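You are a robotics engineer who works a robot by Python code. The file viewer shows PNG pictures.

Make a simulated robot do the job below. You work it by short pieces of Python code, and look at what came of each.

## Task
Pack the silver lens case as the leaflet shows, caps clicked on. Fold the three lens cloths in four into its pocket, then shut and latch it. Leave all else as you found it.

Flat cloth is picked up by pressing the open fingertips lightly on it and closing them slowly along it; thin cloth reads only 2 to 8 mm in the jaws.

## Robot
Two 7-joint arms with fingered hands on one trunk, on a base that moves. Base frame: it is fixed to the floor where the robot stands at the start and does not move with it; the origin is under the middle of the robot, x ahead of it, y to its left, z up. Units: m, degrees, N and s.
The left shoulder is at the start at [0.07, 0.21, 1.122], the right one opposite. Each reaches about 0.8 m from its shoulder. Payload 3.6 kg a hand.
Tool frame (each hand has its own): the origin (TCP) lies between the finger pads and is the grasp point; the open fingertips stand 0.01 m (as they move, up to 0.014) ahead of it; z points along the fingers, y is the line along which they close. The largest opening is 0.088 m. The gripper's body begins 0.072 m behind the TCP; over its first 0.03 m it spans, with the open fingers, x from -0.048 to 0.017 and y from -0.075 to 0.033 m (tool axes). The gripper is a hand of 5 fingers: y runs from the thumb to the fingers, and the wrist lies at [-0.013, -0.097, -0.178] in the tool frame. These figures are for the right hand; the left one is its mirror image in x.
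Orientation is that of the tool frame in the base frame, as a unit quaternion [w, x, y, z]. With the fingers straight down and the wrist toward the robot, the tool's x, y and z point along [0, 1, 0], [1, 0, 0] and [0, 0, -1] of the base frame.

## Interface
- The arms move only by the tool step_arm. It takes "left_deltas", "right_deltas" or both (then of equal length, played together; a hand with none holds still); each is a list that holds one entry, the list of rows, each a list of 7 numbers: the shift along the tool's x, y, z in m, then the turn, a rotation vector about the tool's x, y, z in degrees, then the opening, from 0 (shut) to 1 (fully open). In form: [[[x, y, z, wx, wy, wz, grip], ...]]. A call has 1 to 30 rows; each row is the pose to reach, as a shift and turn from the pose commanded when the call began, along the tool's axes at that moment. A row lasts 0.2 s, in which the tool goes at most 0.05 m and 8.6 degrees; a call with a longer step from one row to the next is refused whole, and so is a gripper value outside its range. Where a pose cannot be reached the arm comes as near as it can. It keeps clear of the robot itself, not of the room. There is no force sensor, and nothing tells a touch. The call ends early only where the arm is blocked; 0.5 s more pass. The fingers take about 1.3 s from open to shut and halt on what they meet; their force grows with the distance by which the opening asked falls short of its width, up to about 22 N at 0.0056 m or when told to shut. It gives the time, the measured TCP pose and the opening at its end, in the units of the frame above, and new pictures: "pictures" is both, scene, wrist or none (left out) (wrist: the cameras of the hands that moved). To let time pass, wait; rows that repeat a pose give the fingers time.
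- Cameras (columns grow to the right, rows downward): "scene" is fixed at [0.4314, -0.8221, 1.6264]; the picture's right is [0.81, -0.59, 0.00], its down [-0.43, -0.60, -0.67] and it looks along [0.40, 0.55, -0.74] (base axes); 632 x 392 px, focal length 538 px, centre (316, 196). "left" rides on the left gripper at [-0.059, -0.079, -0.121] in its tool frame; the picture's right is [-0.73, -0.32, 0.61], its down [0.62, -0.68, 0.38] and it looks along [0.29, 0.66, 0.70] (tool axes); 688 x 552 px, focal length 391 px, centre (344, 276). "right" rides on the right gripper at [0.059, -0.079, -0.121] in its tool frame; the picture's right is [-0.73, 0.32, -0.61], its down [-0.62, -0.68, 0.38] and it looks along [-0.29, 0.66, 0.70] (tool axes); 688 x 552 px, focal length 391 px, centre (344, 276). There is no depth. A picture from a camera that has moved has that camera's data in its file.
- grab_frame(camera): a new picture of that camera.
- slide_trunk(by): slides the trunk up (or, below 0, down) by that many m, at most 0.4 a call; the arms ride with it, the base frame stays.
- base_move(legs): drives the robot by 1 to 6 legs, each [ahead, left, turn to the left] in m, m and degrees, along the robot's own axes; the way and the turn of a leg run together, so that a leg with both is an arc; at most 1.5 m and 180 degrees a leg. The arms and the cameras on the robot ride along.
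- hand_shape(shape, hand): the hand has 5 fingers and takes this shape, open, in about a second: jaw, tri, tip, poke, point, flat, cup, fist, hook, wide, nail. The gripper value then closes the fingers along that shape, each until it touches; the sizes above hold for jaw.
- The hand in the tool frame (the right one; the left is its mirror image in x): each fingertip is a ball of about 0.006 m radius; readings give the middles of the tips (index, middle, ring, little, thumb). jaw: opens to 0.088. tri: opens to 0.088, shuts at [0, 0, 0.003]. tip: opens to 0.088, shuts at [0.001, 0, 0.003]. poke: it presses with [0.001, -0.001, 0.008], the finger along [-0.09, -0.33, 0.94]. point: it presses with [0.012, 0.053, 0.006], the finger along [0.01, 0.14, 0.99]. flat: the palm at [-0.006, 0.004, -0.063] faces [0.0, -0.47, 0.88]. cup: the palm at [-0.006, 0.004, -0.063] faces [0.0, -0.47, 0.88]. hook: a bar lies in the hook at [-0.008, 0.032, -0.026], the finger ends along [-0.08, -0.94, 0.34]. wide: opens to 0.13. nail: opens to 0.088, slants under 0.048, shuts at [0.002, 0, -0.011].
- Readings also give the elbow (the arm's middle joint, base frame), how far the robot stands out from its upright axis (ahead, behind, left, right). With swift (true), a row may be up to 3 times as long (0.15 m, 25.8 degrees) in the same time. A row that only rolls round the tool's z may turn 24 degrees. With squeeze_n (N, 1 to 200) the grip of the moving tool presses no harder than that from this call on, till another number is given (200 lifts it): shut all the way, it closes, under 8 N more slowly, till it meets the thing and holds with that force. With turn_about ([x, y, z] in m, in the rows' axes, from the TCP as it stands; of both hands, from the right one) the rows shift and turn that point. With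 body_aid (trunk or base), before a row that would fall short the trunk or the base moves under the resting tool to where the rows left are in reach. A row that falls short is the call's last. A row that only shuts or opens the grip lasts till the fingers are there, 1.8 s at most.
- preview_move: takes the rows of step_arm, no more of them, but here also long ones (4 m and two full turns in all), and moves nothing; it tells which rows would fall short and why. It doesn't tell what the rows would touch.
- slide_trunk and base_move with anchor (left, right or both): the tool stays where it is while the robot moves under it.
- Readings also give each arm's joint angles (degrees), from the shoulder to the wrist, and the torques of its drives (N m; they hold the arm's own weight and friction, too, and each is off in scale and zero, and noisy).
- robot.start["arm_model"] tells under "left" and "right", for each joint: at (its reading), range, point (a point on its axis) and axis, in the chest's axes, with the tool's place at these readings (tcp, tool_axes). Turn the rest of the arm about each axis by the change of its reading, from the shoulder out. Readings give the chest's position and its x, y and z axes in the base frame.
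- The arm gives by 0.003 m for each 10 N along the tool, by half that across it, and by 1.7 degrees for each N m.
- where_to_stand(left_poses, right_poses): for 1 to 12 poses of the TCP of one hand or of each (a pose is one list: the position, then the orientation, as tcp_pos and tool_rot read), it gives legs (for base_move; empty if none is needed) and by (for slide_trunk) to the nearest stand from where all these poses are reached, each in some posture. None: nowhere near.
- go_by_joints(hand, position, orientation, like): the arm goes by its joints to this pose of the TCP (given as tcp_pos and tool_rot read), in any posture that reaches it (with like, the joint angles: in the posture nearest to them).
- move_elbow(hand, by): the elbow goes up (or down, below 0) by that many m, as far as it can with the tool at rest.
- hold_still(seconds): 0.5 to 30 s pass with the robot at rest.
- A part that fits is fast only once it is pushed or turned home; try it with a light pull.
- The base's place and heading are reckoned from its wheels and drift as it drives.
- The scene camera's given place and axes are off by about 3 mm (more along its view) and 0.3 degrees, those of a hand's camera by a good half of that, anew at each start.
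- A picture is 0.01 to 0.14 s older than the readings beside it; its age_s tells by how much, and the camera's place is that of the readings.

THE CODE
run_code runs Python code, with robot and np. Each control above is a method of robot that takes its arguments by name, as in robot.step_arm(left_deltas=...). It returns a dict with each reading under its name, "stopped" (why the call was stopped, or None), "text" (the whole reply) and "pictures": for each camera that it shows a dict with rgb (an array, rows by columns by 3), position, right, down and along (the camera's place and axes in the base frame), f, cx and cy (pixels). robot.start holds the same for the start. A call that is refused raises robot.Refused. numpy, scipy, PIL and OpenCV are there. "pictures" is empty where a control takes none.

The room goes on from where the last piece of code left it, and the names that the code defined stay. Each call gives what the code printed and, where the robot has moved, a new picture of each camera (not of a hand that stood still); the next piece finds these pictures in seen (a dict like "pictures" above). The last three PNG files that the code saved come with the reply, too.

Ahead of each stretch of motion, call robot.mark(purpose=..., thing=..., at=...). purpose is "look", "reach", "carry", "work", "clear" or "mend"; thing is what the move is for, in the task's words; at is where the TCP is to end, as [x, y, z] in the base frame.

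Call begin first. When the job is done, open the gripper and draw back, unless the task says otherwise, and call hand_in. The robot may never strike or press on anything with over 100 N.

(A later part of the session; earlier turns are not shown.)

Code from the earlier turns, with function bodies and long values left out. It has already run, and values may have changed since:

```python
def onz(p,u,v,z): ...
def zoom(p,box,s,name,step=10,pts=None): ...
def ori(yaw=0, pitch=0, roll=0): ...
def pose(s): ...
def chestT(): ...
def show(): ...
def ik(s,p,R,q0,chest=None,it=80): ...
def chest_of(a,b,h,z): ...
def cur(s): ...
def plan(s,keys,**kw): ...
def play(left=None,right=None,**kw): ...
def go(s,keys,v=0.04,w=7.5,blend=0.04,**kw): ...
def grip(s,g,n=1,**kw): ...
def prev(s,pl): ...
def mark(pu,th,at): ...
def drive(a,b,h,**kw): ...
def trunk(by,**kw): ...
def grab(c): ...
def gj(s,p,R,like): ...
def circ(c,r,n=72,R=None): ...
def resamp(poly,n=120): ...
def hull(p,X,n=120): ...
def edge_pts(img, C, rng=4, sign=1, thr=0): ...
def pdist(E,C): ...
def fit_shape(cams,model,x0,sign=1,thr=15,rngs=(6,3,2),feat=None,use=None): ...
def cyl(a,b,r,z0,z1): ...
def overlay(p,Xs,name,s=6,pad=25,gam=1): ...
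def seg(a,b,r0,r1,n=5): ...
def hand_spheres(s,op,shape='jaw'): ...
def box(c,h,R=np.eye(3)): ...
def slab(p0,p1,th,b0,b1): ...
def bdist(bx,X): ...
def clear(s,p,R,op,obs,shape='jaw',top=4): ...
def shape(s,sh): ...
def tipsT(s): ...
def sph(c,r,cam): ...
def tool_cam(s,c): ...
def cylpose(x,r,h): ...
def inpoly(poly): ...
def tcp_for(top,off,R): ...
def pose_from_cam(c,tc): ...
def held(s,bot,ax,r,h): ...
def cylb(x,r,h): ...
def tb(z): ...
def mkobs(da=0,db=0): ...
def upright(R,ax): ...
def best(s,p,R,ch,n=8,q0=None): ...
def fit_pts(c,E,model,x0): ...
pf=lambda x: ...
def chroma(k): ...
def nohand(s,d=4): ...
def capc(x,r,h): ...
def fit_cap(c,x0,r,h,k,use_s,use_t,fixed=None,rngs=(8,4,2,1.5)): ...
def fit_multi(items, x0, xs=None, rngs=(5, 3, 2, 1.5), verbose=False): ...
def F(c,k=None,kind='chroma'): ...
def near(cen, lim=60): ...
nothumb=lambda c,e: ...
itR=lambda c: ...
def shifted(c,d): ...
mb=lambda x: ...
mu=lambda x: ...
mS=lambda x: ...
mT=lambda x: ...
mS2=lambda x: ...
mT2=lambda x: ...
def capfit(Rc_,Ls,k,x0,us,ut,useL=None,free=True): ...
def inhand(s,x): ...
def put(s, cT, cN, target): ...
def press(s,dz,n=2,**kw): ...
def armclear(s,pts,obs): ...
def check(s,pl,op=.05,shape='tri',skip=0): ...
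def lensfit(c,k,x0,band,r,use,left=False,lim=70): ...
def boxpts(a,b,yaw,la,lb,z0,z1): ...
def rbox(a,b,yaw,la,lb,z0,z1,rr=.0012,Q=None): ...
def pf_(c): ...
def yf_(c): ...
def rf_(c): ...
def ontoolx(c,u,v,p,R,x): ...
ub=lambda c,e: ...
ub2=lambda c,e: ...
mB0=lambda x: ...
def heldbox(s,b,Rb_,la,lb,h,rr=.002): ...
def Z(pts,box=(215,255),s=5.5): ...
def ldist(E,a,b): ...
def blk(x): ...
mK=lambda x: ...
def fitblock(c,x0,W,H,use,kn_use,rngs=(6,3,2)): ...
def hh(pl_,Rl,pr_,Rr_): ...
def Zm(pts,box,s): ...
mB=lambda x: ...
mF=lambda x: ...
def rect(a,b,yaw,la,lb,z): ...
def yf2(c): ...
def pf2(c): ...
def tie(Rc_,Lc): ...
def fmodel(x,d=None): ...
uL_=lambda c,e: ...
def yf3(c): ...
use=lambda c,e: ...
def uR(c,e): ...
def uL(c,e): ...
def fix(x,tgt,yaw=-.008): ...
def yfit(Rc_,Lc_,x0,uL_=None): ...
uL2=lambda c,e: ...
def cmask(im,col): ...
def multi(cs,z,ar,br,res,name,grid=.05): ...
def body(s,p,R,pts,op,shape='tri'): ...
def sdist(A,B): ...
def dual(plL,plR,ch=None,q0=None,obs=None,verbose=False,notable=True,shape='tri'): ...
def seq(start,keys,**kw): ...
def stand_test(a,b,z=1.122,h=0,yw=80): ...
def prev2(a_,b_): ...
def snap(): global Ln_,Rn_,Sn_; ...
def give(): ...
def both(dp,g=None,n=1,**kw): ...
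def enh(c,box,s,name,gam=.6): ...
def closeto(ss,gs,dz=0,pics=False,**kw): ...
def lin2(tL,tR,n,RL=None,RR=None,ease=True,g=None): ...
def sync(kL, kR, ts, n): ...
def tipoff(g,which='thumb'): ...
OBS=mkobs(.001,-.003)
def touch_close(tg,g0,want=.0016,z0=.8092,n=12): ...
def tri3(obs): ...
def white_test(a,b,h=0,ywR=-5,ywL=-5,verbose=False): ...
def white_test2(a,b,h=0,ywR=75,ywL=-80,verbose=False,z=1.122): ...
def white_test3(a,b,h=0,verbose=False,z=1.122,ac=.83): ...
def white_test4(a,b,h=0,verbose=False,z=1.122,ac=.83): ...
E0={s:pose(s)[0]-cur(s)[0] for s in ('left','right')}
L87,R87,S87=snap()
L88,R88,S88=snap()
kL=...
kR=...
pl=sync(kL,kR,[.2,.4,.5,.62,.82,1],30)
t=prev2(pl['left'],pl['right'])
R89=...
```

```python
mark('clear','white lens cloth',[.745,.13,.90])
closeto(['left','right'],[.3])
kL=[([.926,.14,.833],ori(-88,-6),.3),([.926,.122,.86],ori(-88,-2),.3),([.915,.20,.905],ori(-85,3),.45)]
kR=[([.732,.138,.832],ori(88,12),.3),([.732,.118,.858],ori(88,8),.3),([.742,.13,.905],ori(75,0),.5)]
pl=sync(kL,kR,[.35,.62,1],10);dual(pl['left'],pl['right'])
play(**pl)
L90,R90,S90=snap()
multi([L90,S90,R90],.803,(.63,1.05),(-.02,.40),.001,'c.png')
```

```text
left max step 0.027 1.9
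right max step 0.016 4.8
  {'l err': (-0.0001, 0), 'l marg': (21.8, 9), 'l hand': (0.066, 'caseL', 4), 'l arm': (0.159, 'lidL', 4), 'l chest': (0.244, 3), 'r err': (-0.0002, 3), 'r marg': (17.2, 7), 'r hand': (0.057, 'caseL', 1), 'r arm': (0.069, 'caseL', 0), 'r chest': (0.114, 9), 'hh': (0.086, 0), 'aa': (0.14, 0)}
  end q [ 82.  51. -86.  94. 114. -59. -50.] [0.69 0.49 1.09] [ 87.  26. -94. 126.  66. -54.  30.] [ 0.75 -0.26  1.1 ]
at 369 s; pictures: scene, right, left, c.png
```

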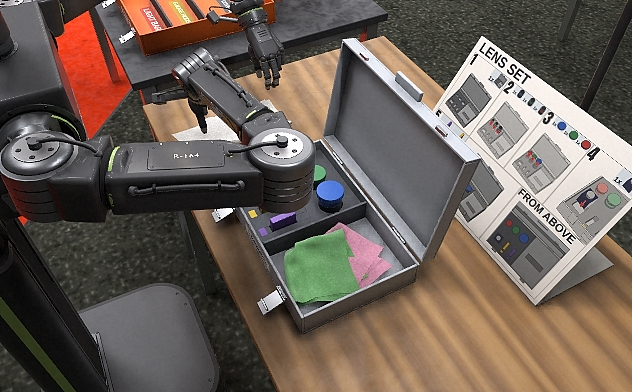

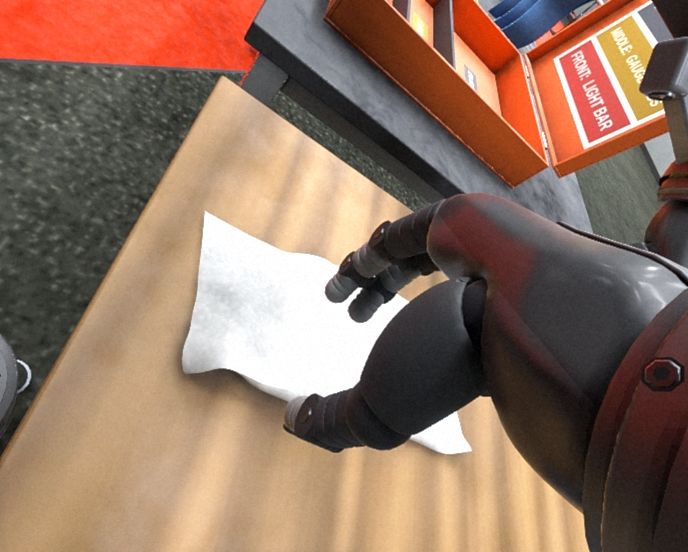

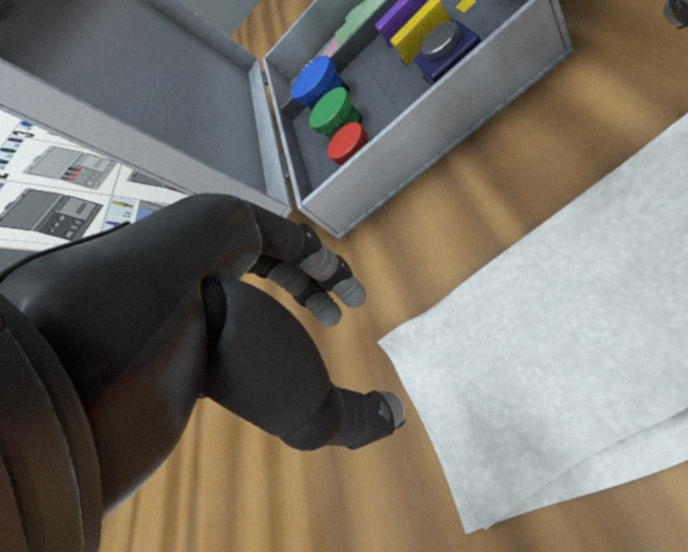

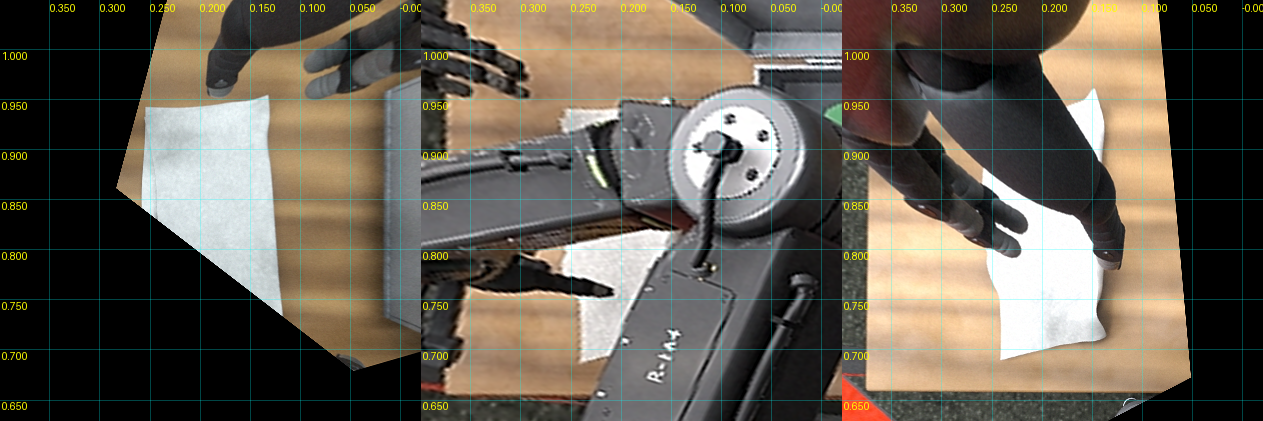

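```python
P2=np.array([.815,.189])
b_=plan('right',[([.79,.17,.895],ori(40),.7),([P2[0],P2[1],.865],ori(4,.3),.8),([P2[0],P2[1],.83],ori(4,.3),.8)],v=.04,blend=.02)
a_=plan('left',[([.88,.39,.92],ori(-85,8),.5)],v=.04)
print(len(a_),len(b_));q=dual(a_,b_);t=prev2(a_,b_)
if t.startswith('every'):
    mark('reach','white lens cloth',[P2[0],P2[1],.811])
    play(left=a_,right=b_);show()
    E0={s:pose(s)[0]-cur(s)[0] for s in ('left','right')}
    L91,R91,S91=snap()
    multi([L91,S91,R91],.803,(.63,1.05),(-.02,.40),.001,'c.png')
```

```text
7 12
  {'l err': (-0.0, 0), 'l marg': (6.4, 6), 'l hand': (0.138, 'dark', 6), 'l arm': (0.172, 'orangelid', 6), 'l chest': (0.271, 0), 'r err': (-0.0, 0), 'r marg': (1.0, 6), 'r hand': (0.099, 'caseL', 0), 'r arm': (0.15, 'caseL', 11), 'r chest': (0.116, 0), 'hh': (0.094, 2), 'aa': (0.16, 9)}
  end q [ 77.  72. -79.  86. 130. -75. -78.] [0.59 0.56 1.1 ] [  93.   -6. -113.  102.   51.  -79.  114.] [ 0.76 -0.1   1.12]
every row is in reach
left fingertips at the last pose, as now bent (base frame): [[0.919, 0.236, 0.92], [0.934, 0.234, 0.92], [0.949, 0.272, 0.965], [0.96, 0.273, 0.97], [0.929, 0.286, 0.914]]
right fingertips at the last pose, as now bent (base frame): [[0.862, 0.076, 0.827], [0.861, 0.062, 0.827], [0.826, 0.05, 0.876], [0.824, 0.041, 0.881], [0.805, 0.072, 0.826]]
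left [0.8807 0.3911 0.9194] ypr [-85.1   8.1  -0.1] open 0.0432 tri q [78.0, 72.8, -81.1, 86.1, 130.5, -74.5, -78.2] elb [0.591 0.555 1.1  ]
right [0.8155 0.1905 0.8295] ypr [4.  0.3 0.2] open 0.0711 tri q [90.4, -5.1, -110.8, 101.8, 48.8, -80.8, 112.3] elb [ 0.764 -0.1    1.112]
base [ 0.3939  0.0624 -1.35  ] chest z 1.1201 t 371.7 stopped None
at 372 s; pictures: scene, right, left, c.png
```

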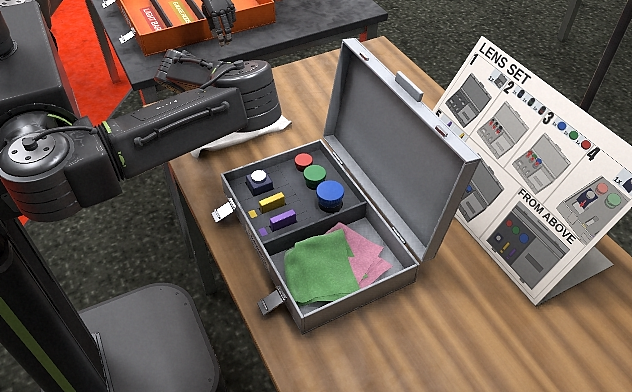

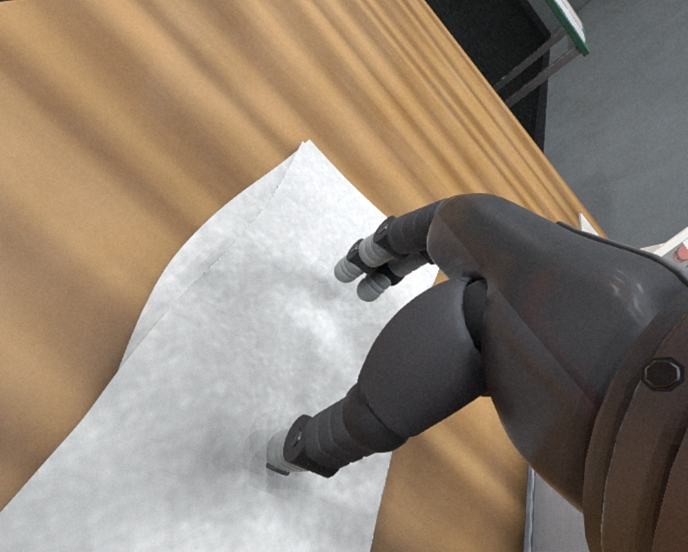

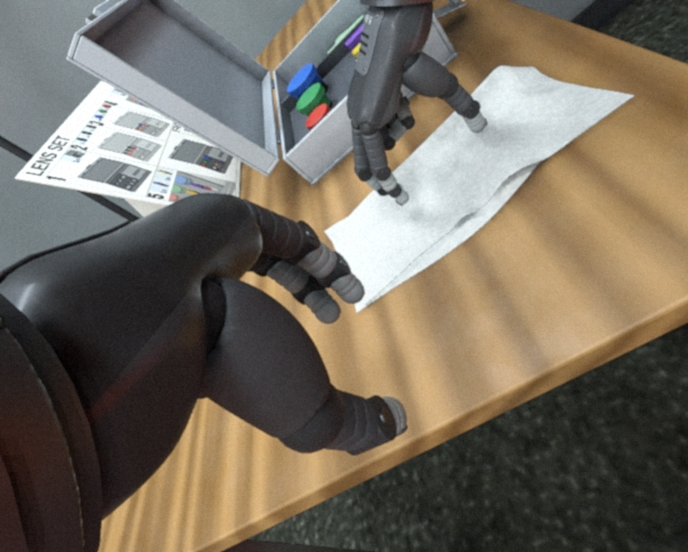

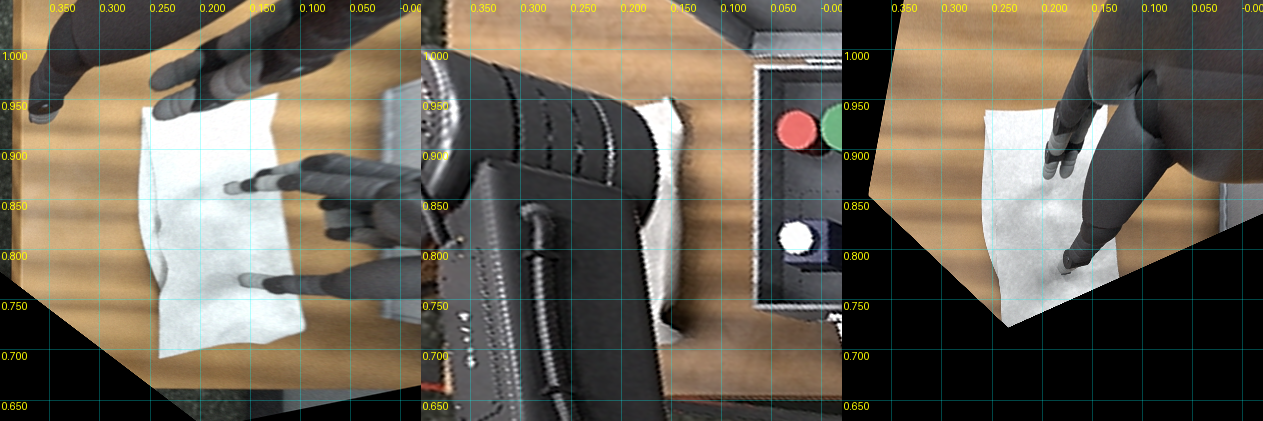

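```python
enh(L91,(400,40,650,290),4.4,'a.png',gam=2.2);enh(R90,(160,190,400,420),4.4,'b.png',gam=4);enh(R89,(230,200,420,420),4.6,'c.png',gam=.9)
```

```text
at 372 s; pictures: a.png, b.png, c.png
```

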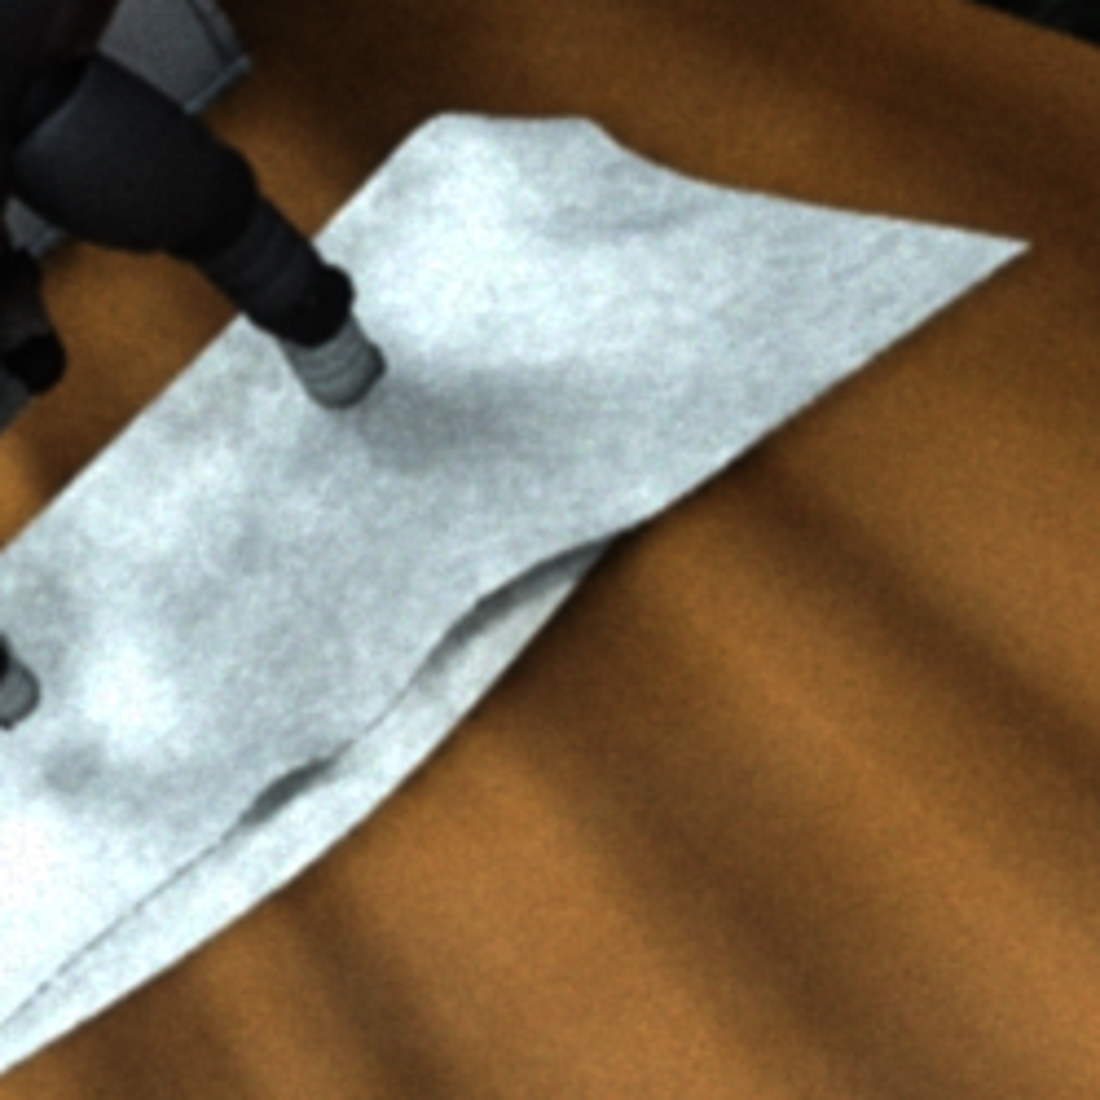

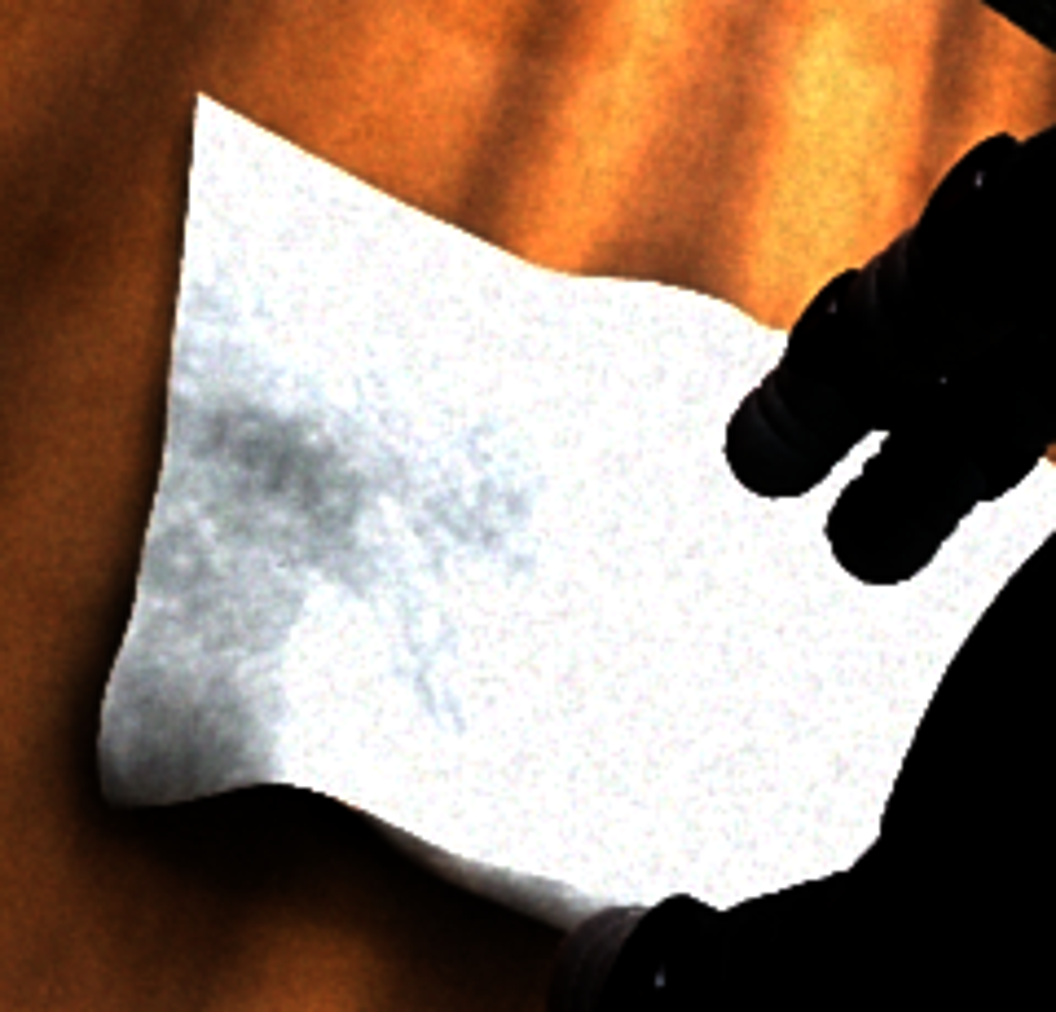

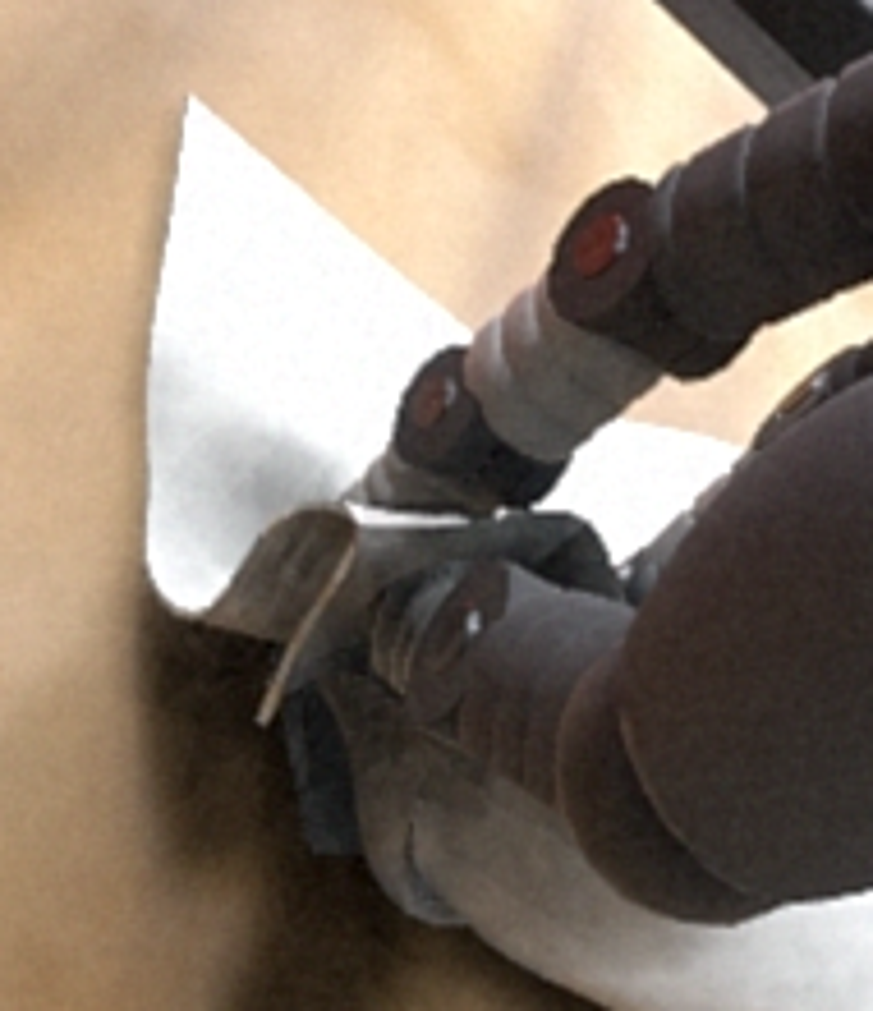

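```python
for u,v in [(315,853),(355,850),(285,700),(440,922),(262,722),(190,95),(200,618)]:
    print((u,v),onz(R89,230+u/4.6-.5,200+v/4.6-.5,.803).round(3))
enh(R89,(255,300,365,420),9,'c.png',gam=.5)
zoom(S91,(170,100,310,175),8,'b.png',0)
```

```text
(315, 853) [0.734 0.161 0.803]
(355, 850) [0.738 0.164 0.803]
(285, 700) [0.727 0.174 0.803]
(440, 922) [0.749 0.162 0.803]
(262, 722) [0.725 0.17  0.803]
(190, 95) [0.69  0.244 0.803]
(200, 618) [0.716 0.176 0.803]
at 372 s; pictures: c.png, b.png
```

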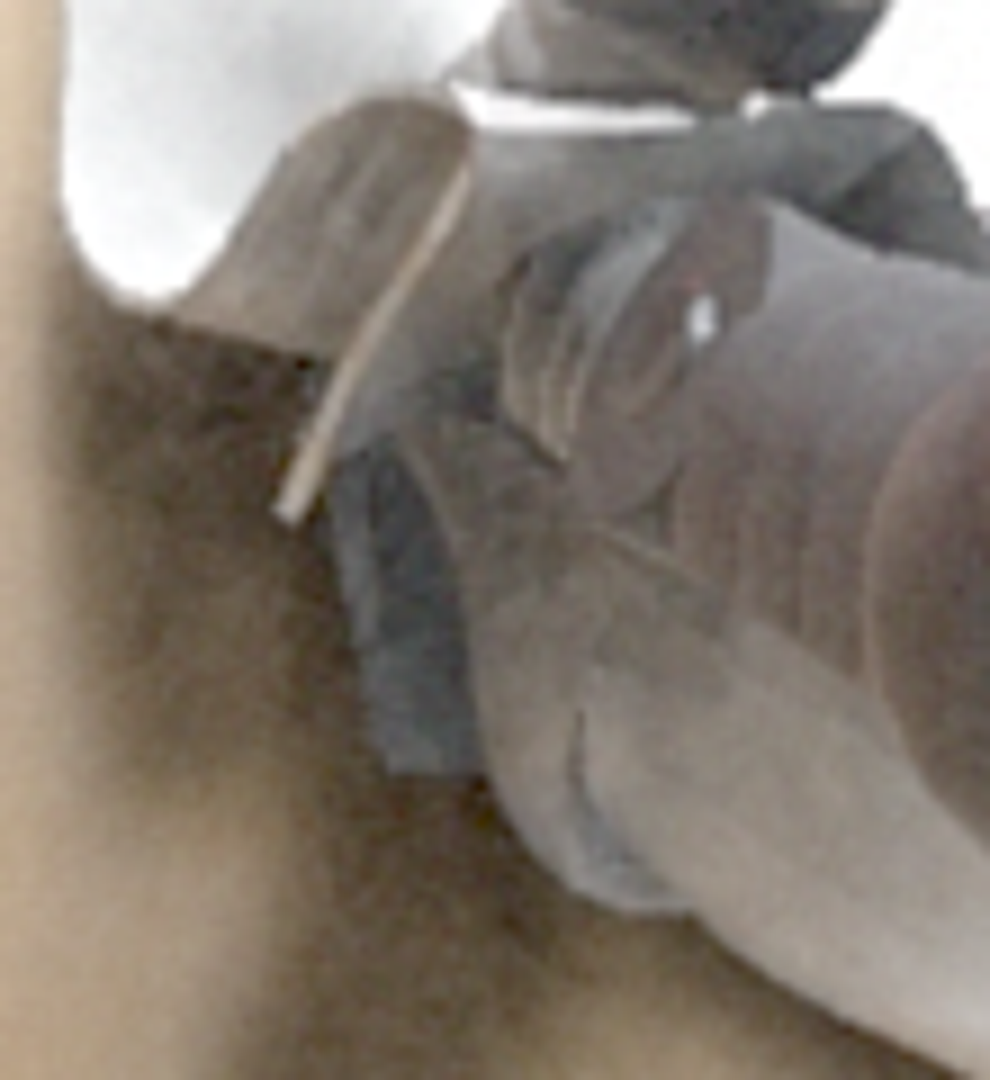

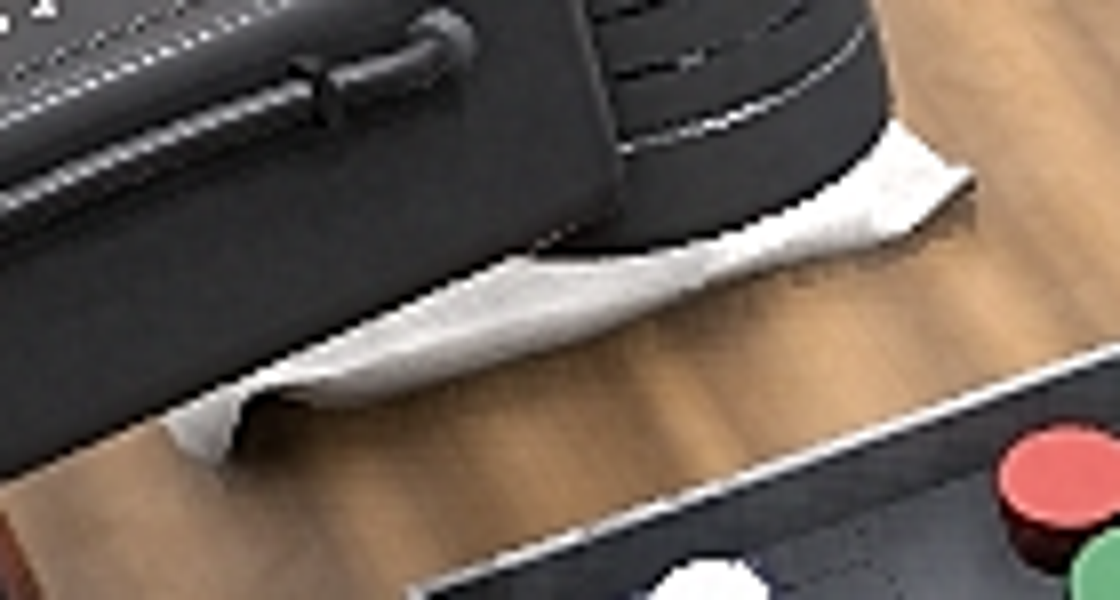

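```python
t=np.array([.816,.187,.82])-E0['right']
go('right',[(t,None,.75)],v=.012)
mark('work','white lens cloth',[.816,.187,.81])
touch_close({'right':[.816,.187]},.75,want=.0016,z0=.8094,n=11)
L92,R92,S92=snap()
multi([L92,S92,R92],.803,(.63,1.05),(-.02,.40),.001,'c.png');enh(L92,(330,40,650,330),3.4,'a.png',gam=2)
```

```text
left [0.8807 0.3911 0.9195] give [0.     0.     0.0001] open 0.0432 tips z [0.9206 0.9204 0.9131]
right [0.8156 0.1864 0.8106] give [-0.0004 -0.0006  0.0012] open 0.0653 tips z [0.8084 0.808  0.8082]
left [0.8806 0.3909 0.9196] give [-0.0001 -0.0002  0.0002] open 0.0432 tips z [0.9207 0.9205 0.9132]
right [0.8152 0.1867 0.8107] give [-0.0008 -0.0003  0.0012] open 0.0096 tips z [0.8079 0.8089 0.8112]
right [0.0065, 0.013, 0.0029] [-0.0082, 0.0103, 0.0018] [0.0005, -0.0011, -0.0005]
at 379 s; pictures: scene, right, c.png, a.png
```

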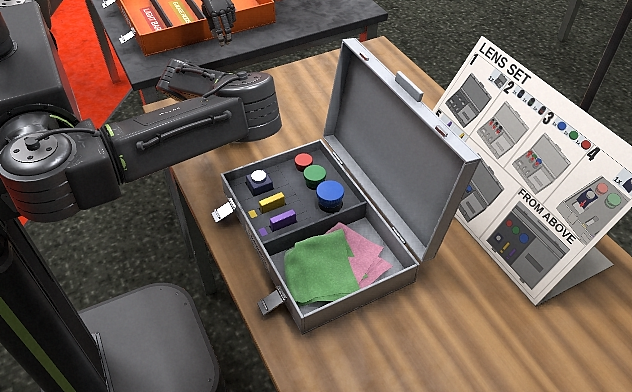

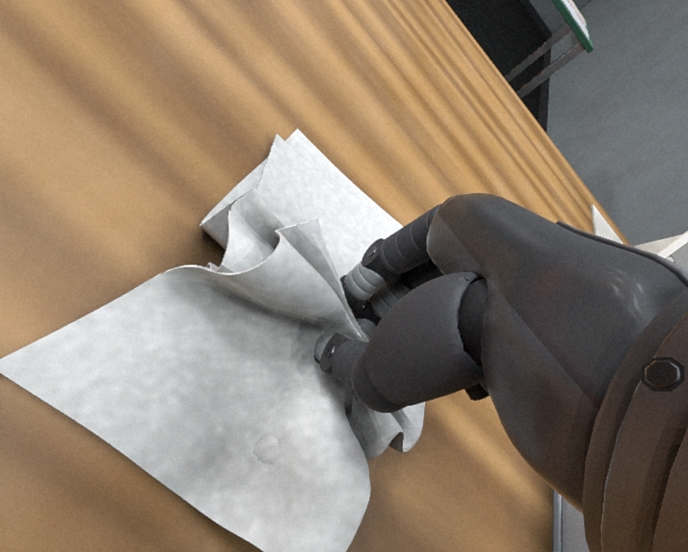

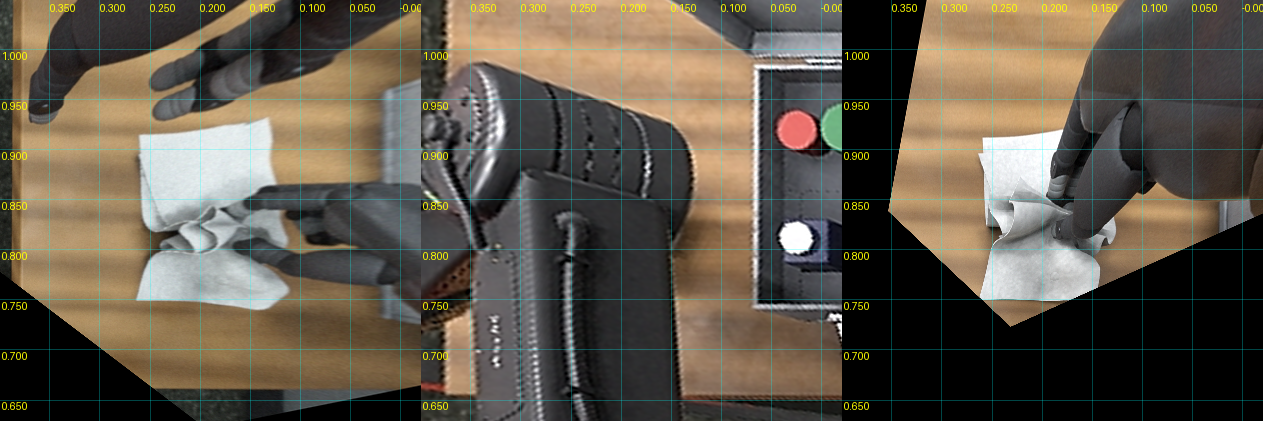

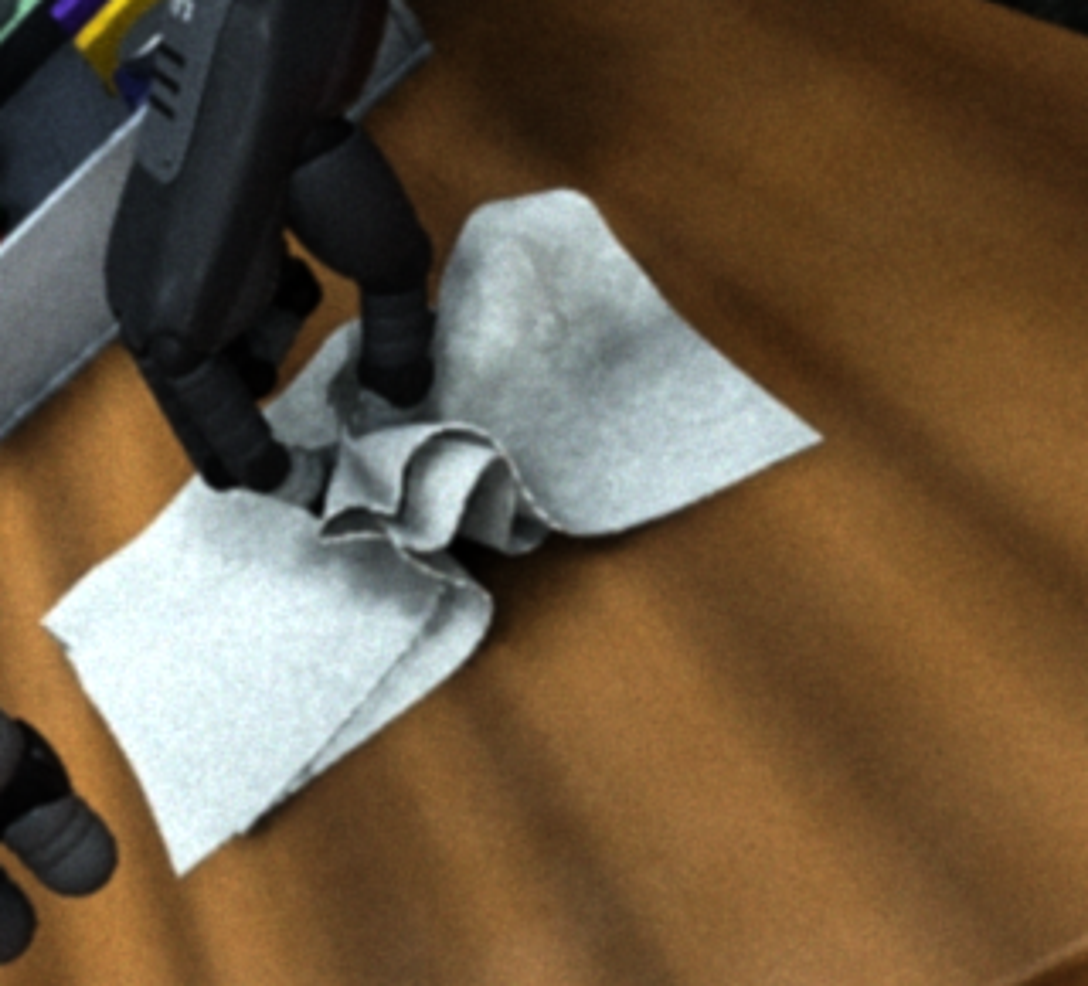

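```python
pc,Rc=cur('right')
pl=plan('right',[(pc+[.012,0,.06],ori(8,6),0),([.83,.19,.945],ori(20,10),0)],v=.016,w=5,blend=.02)
print(len(pl));dual(a_[-1:],pl);play(right=pl);give()
L93,R93,S93=snap()
enh(L93,(330,0,620,260),3.8,'a.png',gam=1.2)
```

```text
10
  {'l err': (-0.0, 0), 'l marg': (6.7, 0), 'l hand': (0.138, 'dark', 0), 'l arm': (0.172, 'orangelid', 0), 'l chest': (0.297, 0), 'r err': (-0.0001, 0), 'r marg': (1.0, 0), 'r hand': (0.13, 'caseL', 0), 'r arm': (0.133, 'caseL', 0), 'r chest': (0.136, 3), 'hh': (0.135, 6), 'aa': (0.162, 6)}
  end q [ 78.  72. -81.  86. 130. -74. -78.] [0.59 0.56 1.1 ] [ 105.    3. -105.  113.   49.  -74.  100.] [ 0.76 -0.14  1.19]
left [0.8808 0.391  0.9195] give [ 0.0001 -0.0001  0.0001] open 0.0432 tips z [0.9206 0.9204 0.9131]
right [0.8297 0.1915 0.9445] give [-0.0008  0.      0.    ] open 0.0081 tips z [0.9439 0.9441 0.9437]
at 382 s; pictures: scene, right, a.png
```

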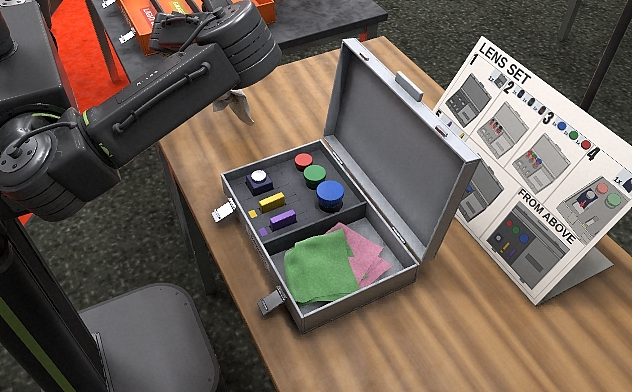

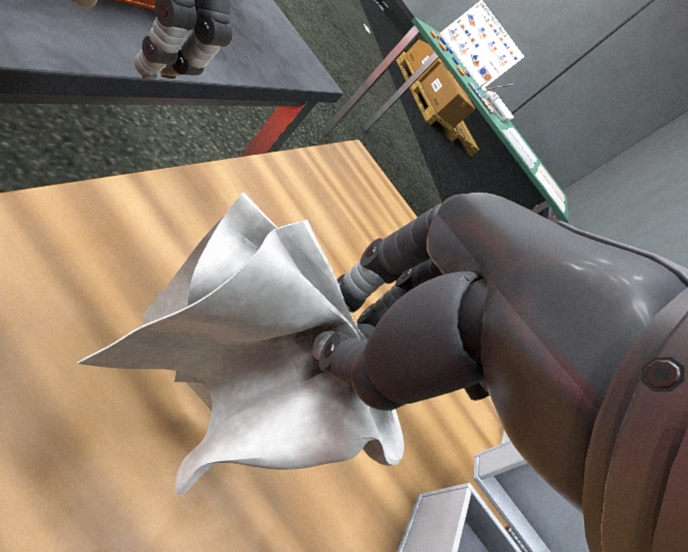

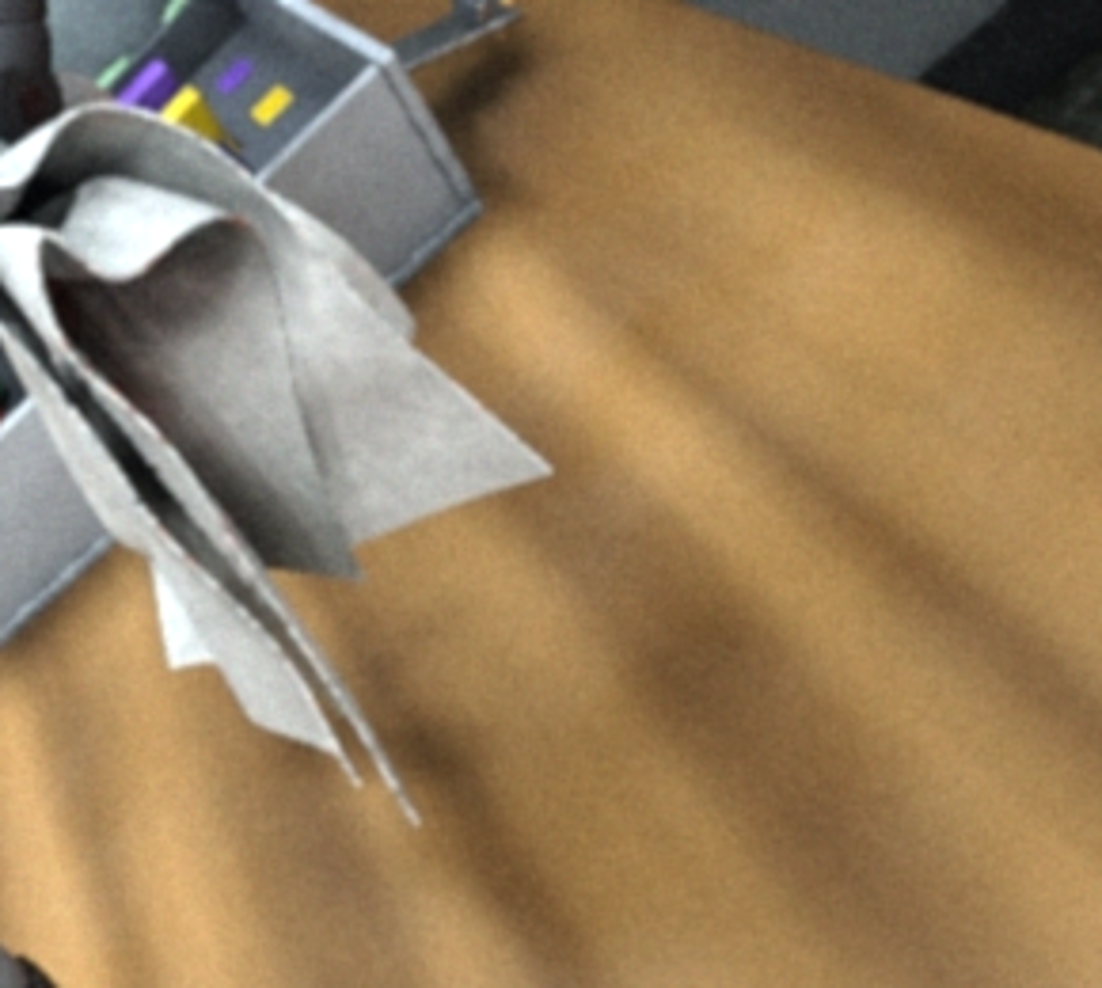

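```python
f=lambda u,v:(330+u/3.8-.5,v/3.8-.5)
print('near top',tri3([(R93,(78,363)),(L93,f(551,470))]))
for c in [(175,381),(145,320),(176,371)]:
    for k in [(360,578),(418,825),(360,785)]: print(c,k,tri3([(R93,c),(L93,f(*k))]))
print('near fold end',tri3([(R93,(177,493)),(L93,f(412,338))]))
print(pose('right')[0]);enh(R93,(60,180,420,510),3,'a.png',gam=1.2)
```

```text
near top (array([0.785 , 0.249 , 0.8722]), [0.0006, 0.0006])
(175, 381) (360, 578) (array([0.8189, 0.2205, 0.861 ]), [0.0005, 0.0005])
(175, 381) (418, 825) (array([0.844 , 0.2236, 0.8064]), [0.0032, 0.0032])
(175, 381) (360, 785) (array([0.8431, 0.2216, 0.8198]), [0.0025, 0.0025])
(145, 320) (360, 578) (array([0.817 , 0.2501, 0.8791]), [0.0019, 0.0019])
(145, 320) (418, 825) (array([0.8383, 0.2598, 0.8363]), [0.0009, 0.0009])
(145, 320) (360, 785) (array([0.8376, 0.2567, 0.847 ]), [0.004, 0.004])
(176, 371) (360, 578) (array([0.8196, 0.2243, 0.8641]), [0.0004, 0.0004])
(176, 371) (418, 825) (array([0.8444, 0.2284, 0.8114]), [0.0044, 0.0044])
(176, 371) (360, 785) (array([0.8435, 0.2262, 0.8243]), [0.0013, 0.0013])
near fold end (array([0.7847, 0.1831, 0.873 ]), [0.0, 0.0])
[0.8297 0.1915 0.9445]
at 382 s; pictures: a.png
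```

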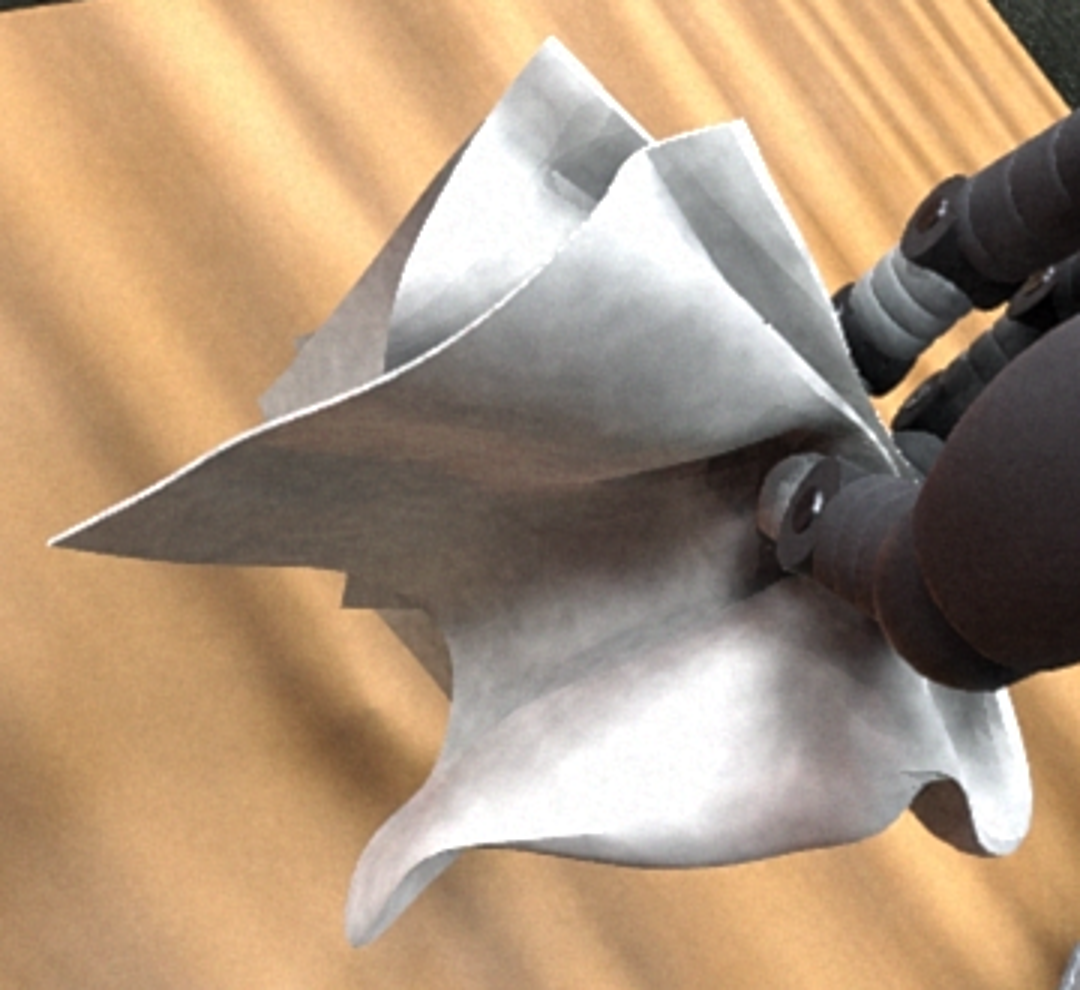

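```python
for dz in (.08,.14):
    print('trunk +',dz)
    cp,cR=chestT();ch=(cp+[0,0,dz],cR)
    sL=(pose('left')[0]+[0,0,dz],pose('left')[1],.5);sR=(pose('right')[0]+[0,0,dz],pose('right')[1],0)
    b2=seq(sR,[([.80,-.05,1.0],ori(15,10),0),([.765,-.27,.975],ori(5,8),0),([.765,-.275,.945],ori(3,6),0),([.825,-.275,.90],ori(0,3),0),([.895,-.275,.865],ori(0,0),0)])
    q=dual([sL],b2,ch,verbose=(dz==.14))
    arc=lambda th,r=.24:np.array([.9605-r*np.cos(np.radians(th))+.013*np.sin(np.radians(th)),-.17,.856+r*np.sin(np.radians(th))+.013*np.cos(np.radians(th))])
    b3=seq(b2[-1],[([.86,-.25,1.0],ori(0,5),.4),([.93,-.19,1.15],ori(0,5),.4),(arc(100)+[0,0,.04],ori(0,5),.4)]+[(arc(th),ori(0,5+(100-th)*.5),.2) for th in (100,80,60,40,20,0)])
    q=dual([sL],b3,ch,q0=q)
```

```text
trunk + 0.08
  {'l err': (-0.0, 0), 'l marg': (6.4, 0), 'l hand': (0.16, 'orangelid', 0), 'l arm': (0.171, 'orangelid', 0), 'l chest': (0.297, 0), 'r err': (-0.0249, 8), 'r marg': (1.0, 5), 'r hand': (0.038, 'caseB', 17), 'r arm': (0.149, 'caseF', 17), 'r chest': (0.107, 6), 'hh': (0.155, 0), 'aa': (0.171, 0)}
  end q [ 78.  72. -81.  86. 130. -75. -78.] [0.59 0.56 1.18] [ 101.   67. -134.  108.   40.  -34.   72.] [ 0.6  -0.42  1.21]
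  {'l err': (-0.0, 0), 'l marg': (6.4, 0), 'l hand': (0.16, 'orangelid', 0), 'l arm': (0.171, 'orangelid', 0), 'l chest': (0.297, 0), 'r err': (-0.0631, 17), 'r marg': (1.0, 15), 'r hand': (-0.01, 'lidH', 11), 'r arm': (0.114, 'table', 22), 'r chest': (0.075, 18), 'hh': (0.449, 12), 'aa': (0.3, 0)}
  end q [ 78.  72. -81.  86. 130. -75. -78.] [0.59 0.56 1.18] [ -0.  67. -77. 128. -85. -80. 120.] [ 0.46 -0.42  1.06]
trunk + 0.14
0 [ 78.  72. -81.  86. 130. -75. -78.] [0.59 0.56 1.24] [ 111.    4. -111.  116.   50.  -69.  107.] [ 0.75 -0.14  1.36]
1 [ 78.  72. -81.  86. 130. -75. -78.] [0.59 0.56 1.24] [ 111.    9. -114.  123.   46.  -69.  110.] [ 0.75 -0.17  1.36]
2 [ 78.  72. -81.  86. 130. -75. -78.] [0.59 0.56 1.24] [ 110.   15. -118.  129.   41.  -70.  112.] [ 0.75 -0.21  1.35]
3 [ 78.  72. -81.  86. 130. -75. -78.] [0.59 0.56 1.24] [ 110.   21. -122.  133.   36.  -70.  113.] [ 0.74 -0.24  1.35]
4 [ 78.  72. -81.  86. 130. -75. -78.] [0.59 0.56 1.24] [ 109.   28. -126.  138.   30.  -69.  113.] [ 0.73 -0.27  1.34]
5 [ 78.  72. -81.  86. 130. -75. -78.] [0.59 0.56 1.24] [ 109.   35. -131.  141.   23.  -67.  112.] [ 0.71 -0.31  1.33]
6 [ 78.  72. -81.  86. 130. -75. -78.] [0.59 0.56 1.24] [ 109.   43. -137.  143.   17.  -65.  110.] [ 0.69 -0.34  1.32]
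7 [ 78.  72. -81.  86. 130. -75. -78.] [0.59 0.56 1.24] [ 110.   52. -141.  143.   15.  -60.  106.] [ 0.66 -0.38  1.31]
8 [ 78.  72. -81.  86. 130. -75. -78.] [0.59 0.56 1.24] [ 113.   62. -146.  143.   13.  -55.   99.] [ 0.61 -0.41  1.3 ]
9 [ 78.  72. -81.  86. 130. -75. -78.] [0.59 0.56 1.24] [ 111.   76. -143.  143.   15.  -51.   86.] [ 0.55 -0.44  1.27]
10 [ 78.  72. -81.  86. 130. -75. -78.] [0.59 0.56 1.24] [ 115.   89. -146.  143.   18.  -48.   74.] [ 0.48 -0.45  1.25]
11 [ 78.  72. -81.  86. 130. -75. -78.] [0.59 0.56 1.24] [ 116.  100. -145.  140.   25.  -45.   60.] [ 0.43 -0.45  1.22]
12 [ 78.  72. -81.  86. 130. -75. -78.] [0.59 0.56 1.24] [ 115.  102. -145.  136.   26.  -41.   57.] [ 0.42 -0.45  1.22]
13 [ 78.  72. -81.  86. 130. -75. -78.] [0.59 0.56 1.24] [ 109.   89. -146.  130.   18.  -39.   75.] [ 0.48 -0.45  1.25]
14 [ 78.  72. -81.  86. 130. -75. -78.] [0.59 0.56 1.24] [ 105.   77. -146.  121.   15.  -37.   88.] [ 0.54 -0.44  1.26]
15 [ 78.  72. -81.  86. 130. -75. -78.] [0.59 0.56 1.24] [ 101.   67. -144.  112.   16.  -33.   94.] [ 0.59 -0.42  1.26]
16 [ 78.  72. -81.  86. 130. -75. -78.] [0.59 0.56 1.24] [  98.   61. -143.  105.   20.  -29.   95.] [ 0.62 -0.41  1.26]
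17 [ 78.  72. -81.  86. 130. -75. -78.] [0.59 0.56 1.24] [  97.   58. -143.  101.   22.  -27.   96.] [ 0.64 -0.4   1.26]
  {'l err': (-0.0, 0), 'l marg': (6.4, 0), 'l hand': (0.16, 'orangelid', 0), 'l arm': (0.171, 'orangelid', 0), 'l chest': (0.297, 0), 'r err': (-0.0085, 8), 'r marg': (1.0, 7), 'r hand': (0.038, 'caseB', 17), 'r arm': (0.149, 'caseF', 17), 'r chest': (0.108, 6), 'hh': (0.154, 0), 'aa': (0.171, 0)}
  end q [ 78.  72. -81.  86. 130. -75. -78.] [0.59 0.56 1.24] [  97.   58. -143.  101.   22.  -27.   96.] [ 0.64 -0.4   1.26]
  {'l err': (-0.0, 0), 'l marg': (6.4, 0), 'l hand': (0.16, 'orangelid', 0), 'l arm': (0.171, 'orangelid', 0), 'l chest': (0.297, 0), 'r err': (-0.0278, 17), 'r marg': (1.0, 1), 'r hand': (-0.01, 'lidH', 11), 'r arm': (0.114, 'table', 22), 'r chest': (0.097, 17), 'hh': (0.431, 12), 'aa': (0.3, 0)}
  end q [ 78.  72. -81.  86. 130. -75. -78.] [0.59 0.56 1.24] [  0.  60. -79. 114. -88. -80. 126.] [ 0.46 -0.4   1.08]
at 382 s; pictures: none, as the robot has not moved
```

```python
import inspect
show()
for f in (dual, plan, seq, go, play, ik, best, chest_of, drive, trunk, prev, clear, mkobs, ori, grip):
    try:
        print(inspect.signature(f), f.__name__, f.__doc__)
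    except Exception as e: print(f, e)
print(OBS.keys() if hasattr(OBS,'keys') else type(OBS))
L,R,S=snap()
from PIL import Image
Image.fromarray(S['rgb']).resize((1264,784)).save('/tmp/s.png')
Image.fromarray(R['rgb']).save('/tmp/r.png')
Image.fromarray(L['rgb']).save('/tmp/l.png')
```

```text
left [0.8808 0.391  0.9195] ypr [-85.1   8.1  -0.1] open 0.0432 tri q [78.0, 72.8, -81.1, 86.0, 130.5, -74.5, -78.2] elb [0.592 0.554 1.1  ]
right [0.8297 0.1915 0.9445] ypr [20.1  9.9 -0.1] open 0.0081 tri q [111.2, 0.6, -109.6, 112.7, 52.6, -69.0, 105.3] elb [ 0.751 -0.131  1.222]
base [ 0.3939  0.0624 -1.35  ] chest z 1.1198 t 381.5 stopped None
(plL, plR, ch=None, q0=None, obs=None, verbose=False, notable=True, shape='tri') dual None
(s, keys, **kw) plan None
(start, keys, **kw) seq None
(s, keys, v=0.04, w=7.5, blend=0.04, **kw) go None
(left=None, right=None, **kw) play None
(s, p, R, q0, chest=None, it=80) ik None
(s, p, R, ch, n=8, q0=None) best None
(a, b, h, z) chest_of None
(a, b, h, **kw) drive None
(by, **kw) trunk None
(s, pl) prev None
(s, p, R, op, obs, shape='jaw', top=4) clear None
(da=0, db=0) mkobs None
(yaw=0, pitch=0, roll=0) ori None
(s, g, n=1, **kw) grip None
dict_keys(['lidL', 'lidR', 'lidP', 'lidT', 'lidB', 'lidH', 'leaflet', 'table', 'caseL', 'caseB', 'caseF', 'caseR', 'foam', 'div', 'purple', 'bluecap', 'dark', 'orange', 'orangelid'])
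at 383 s; pictures: s.png, r.png, l.png
```

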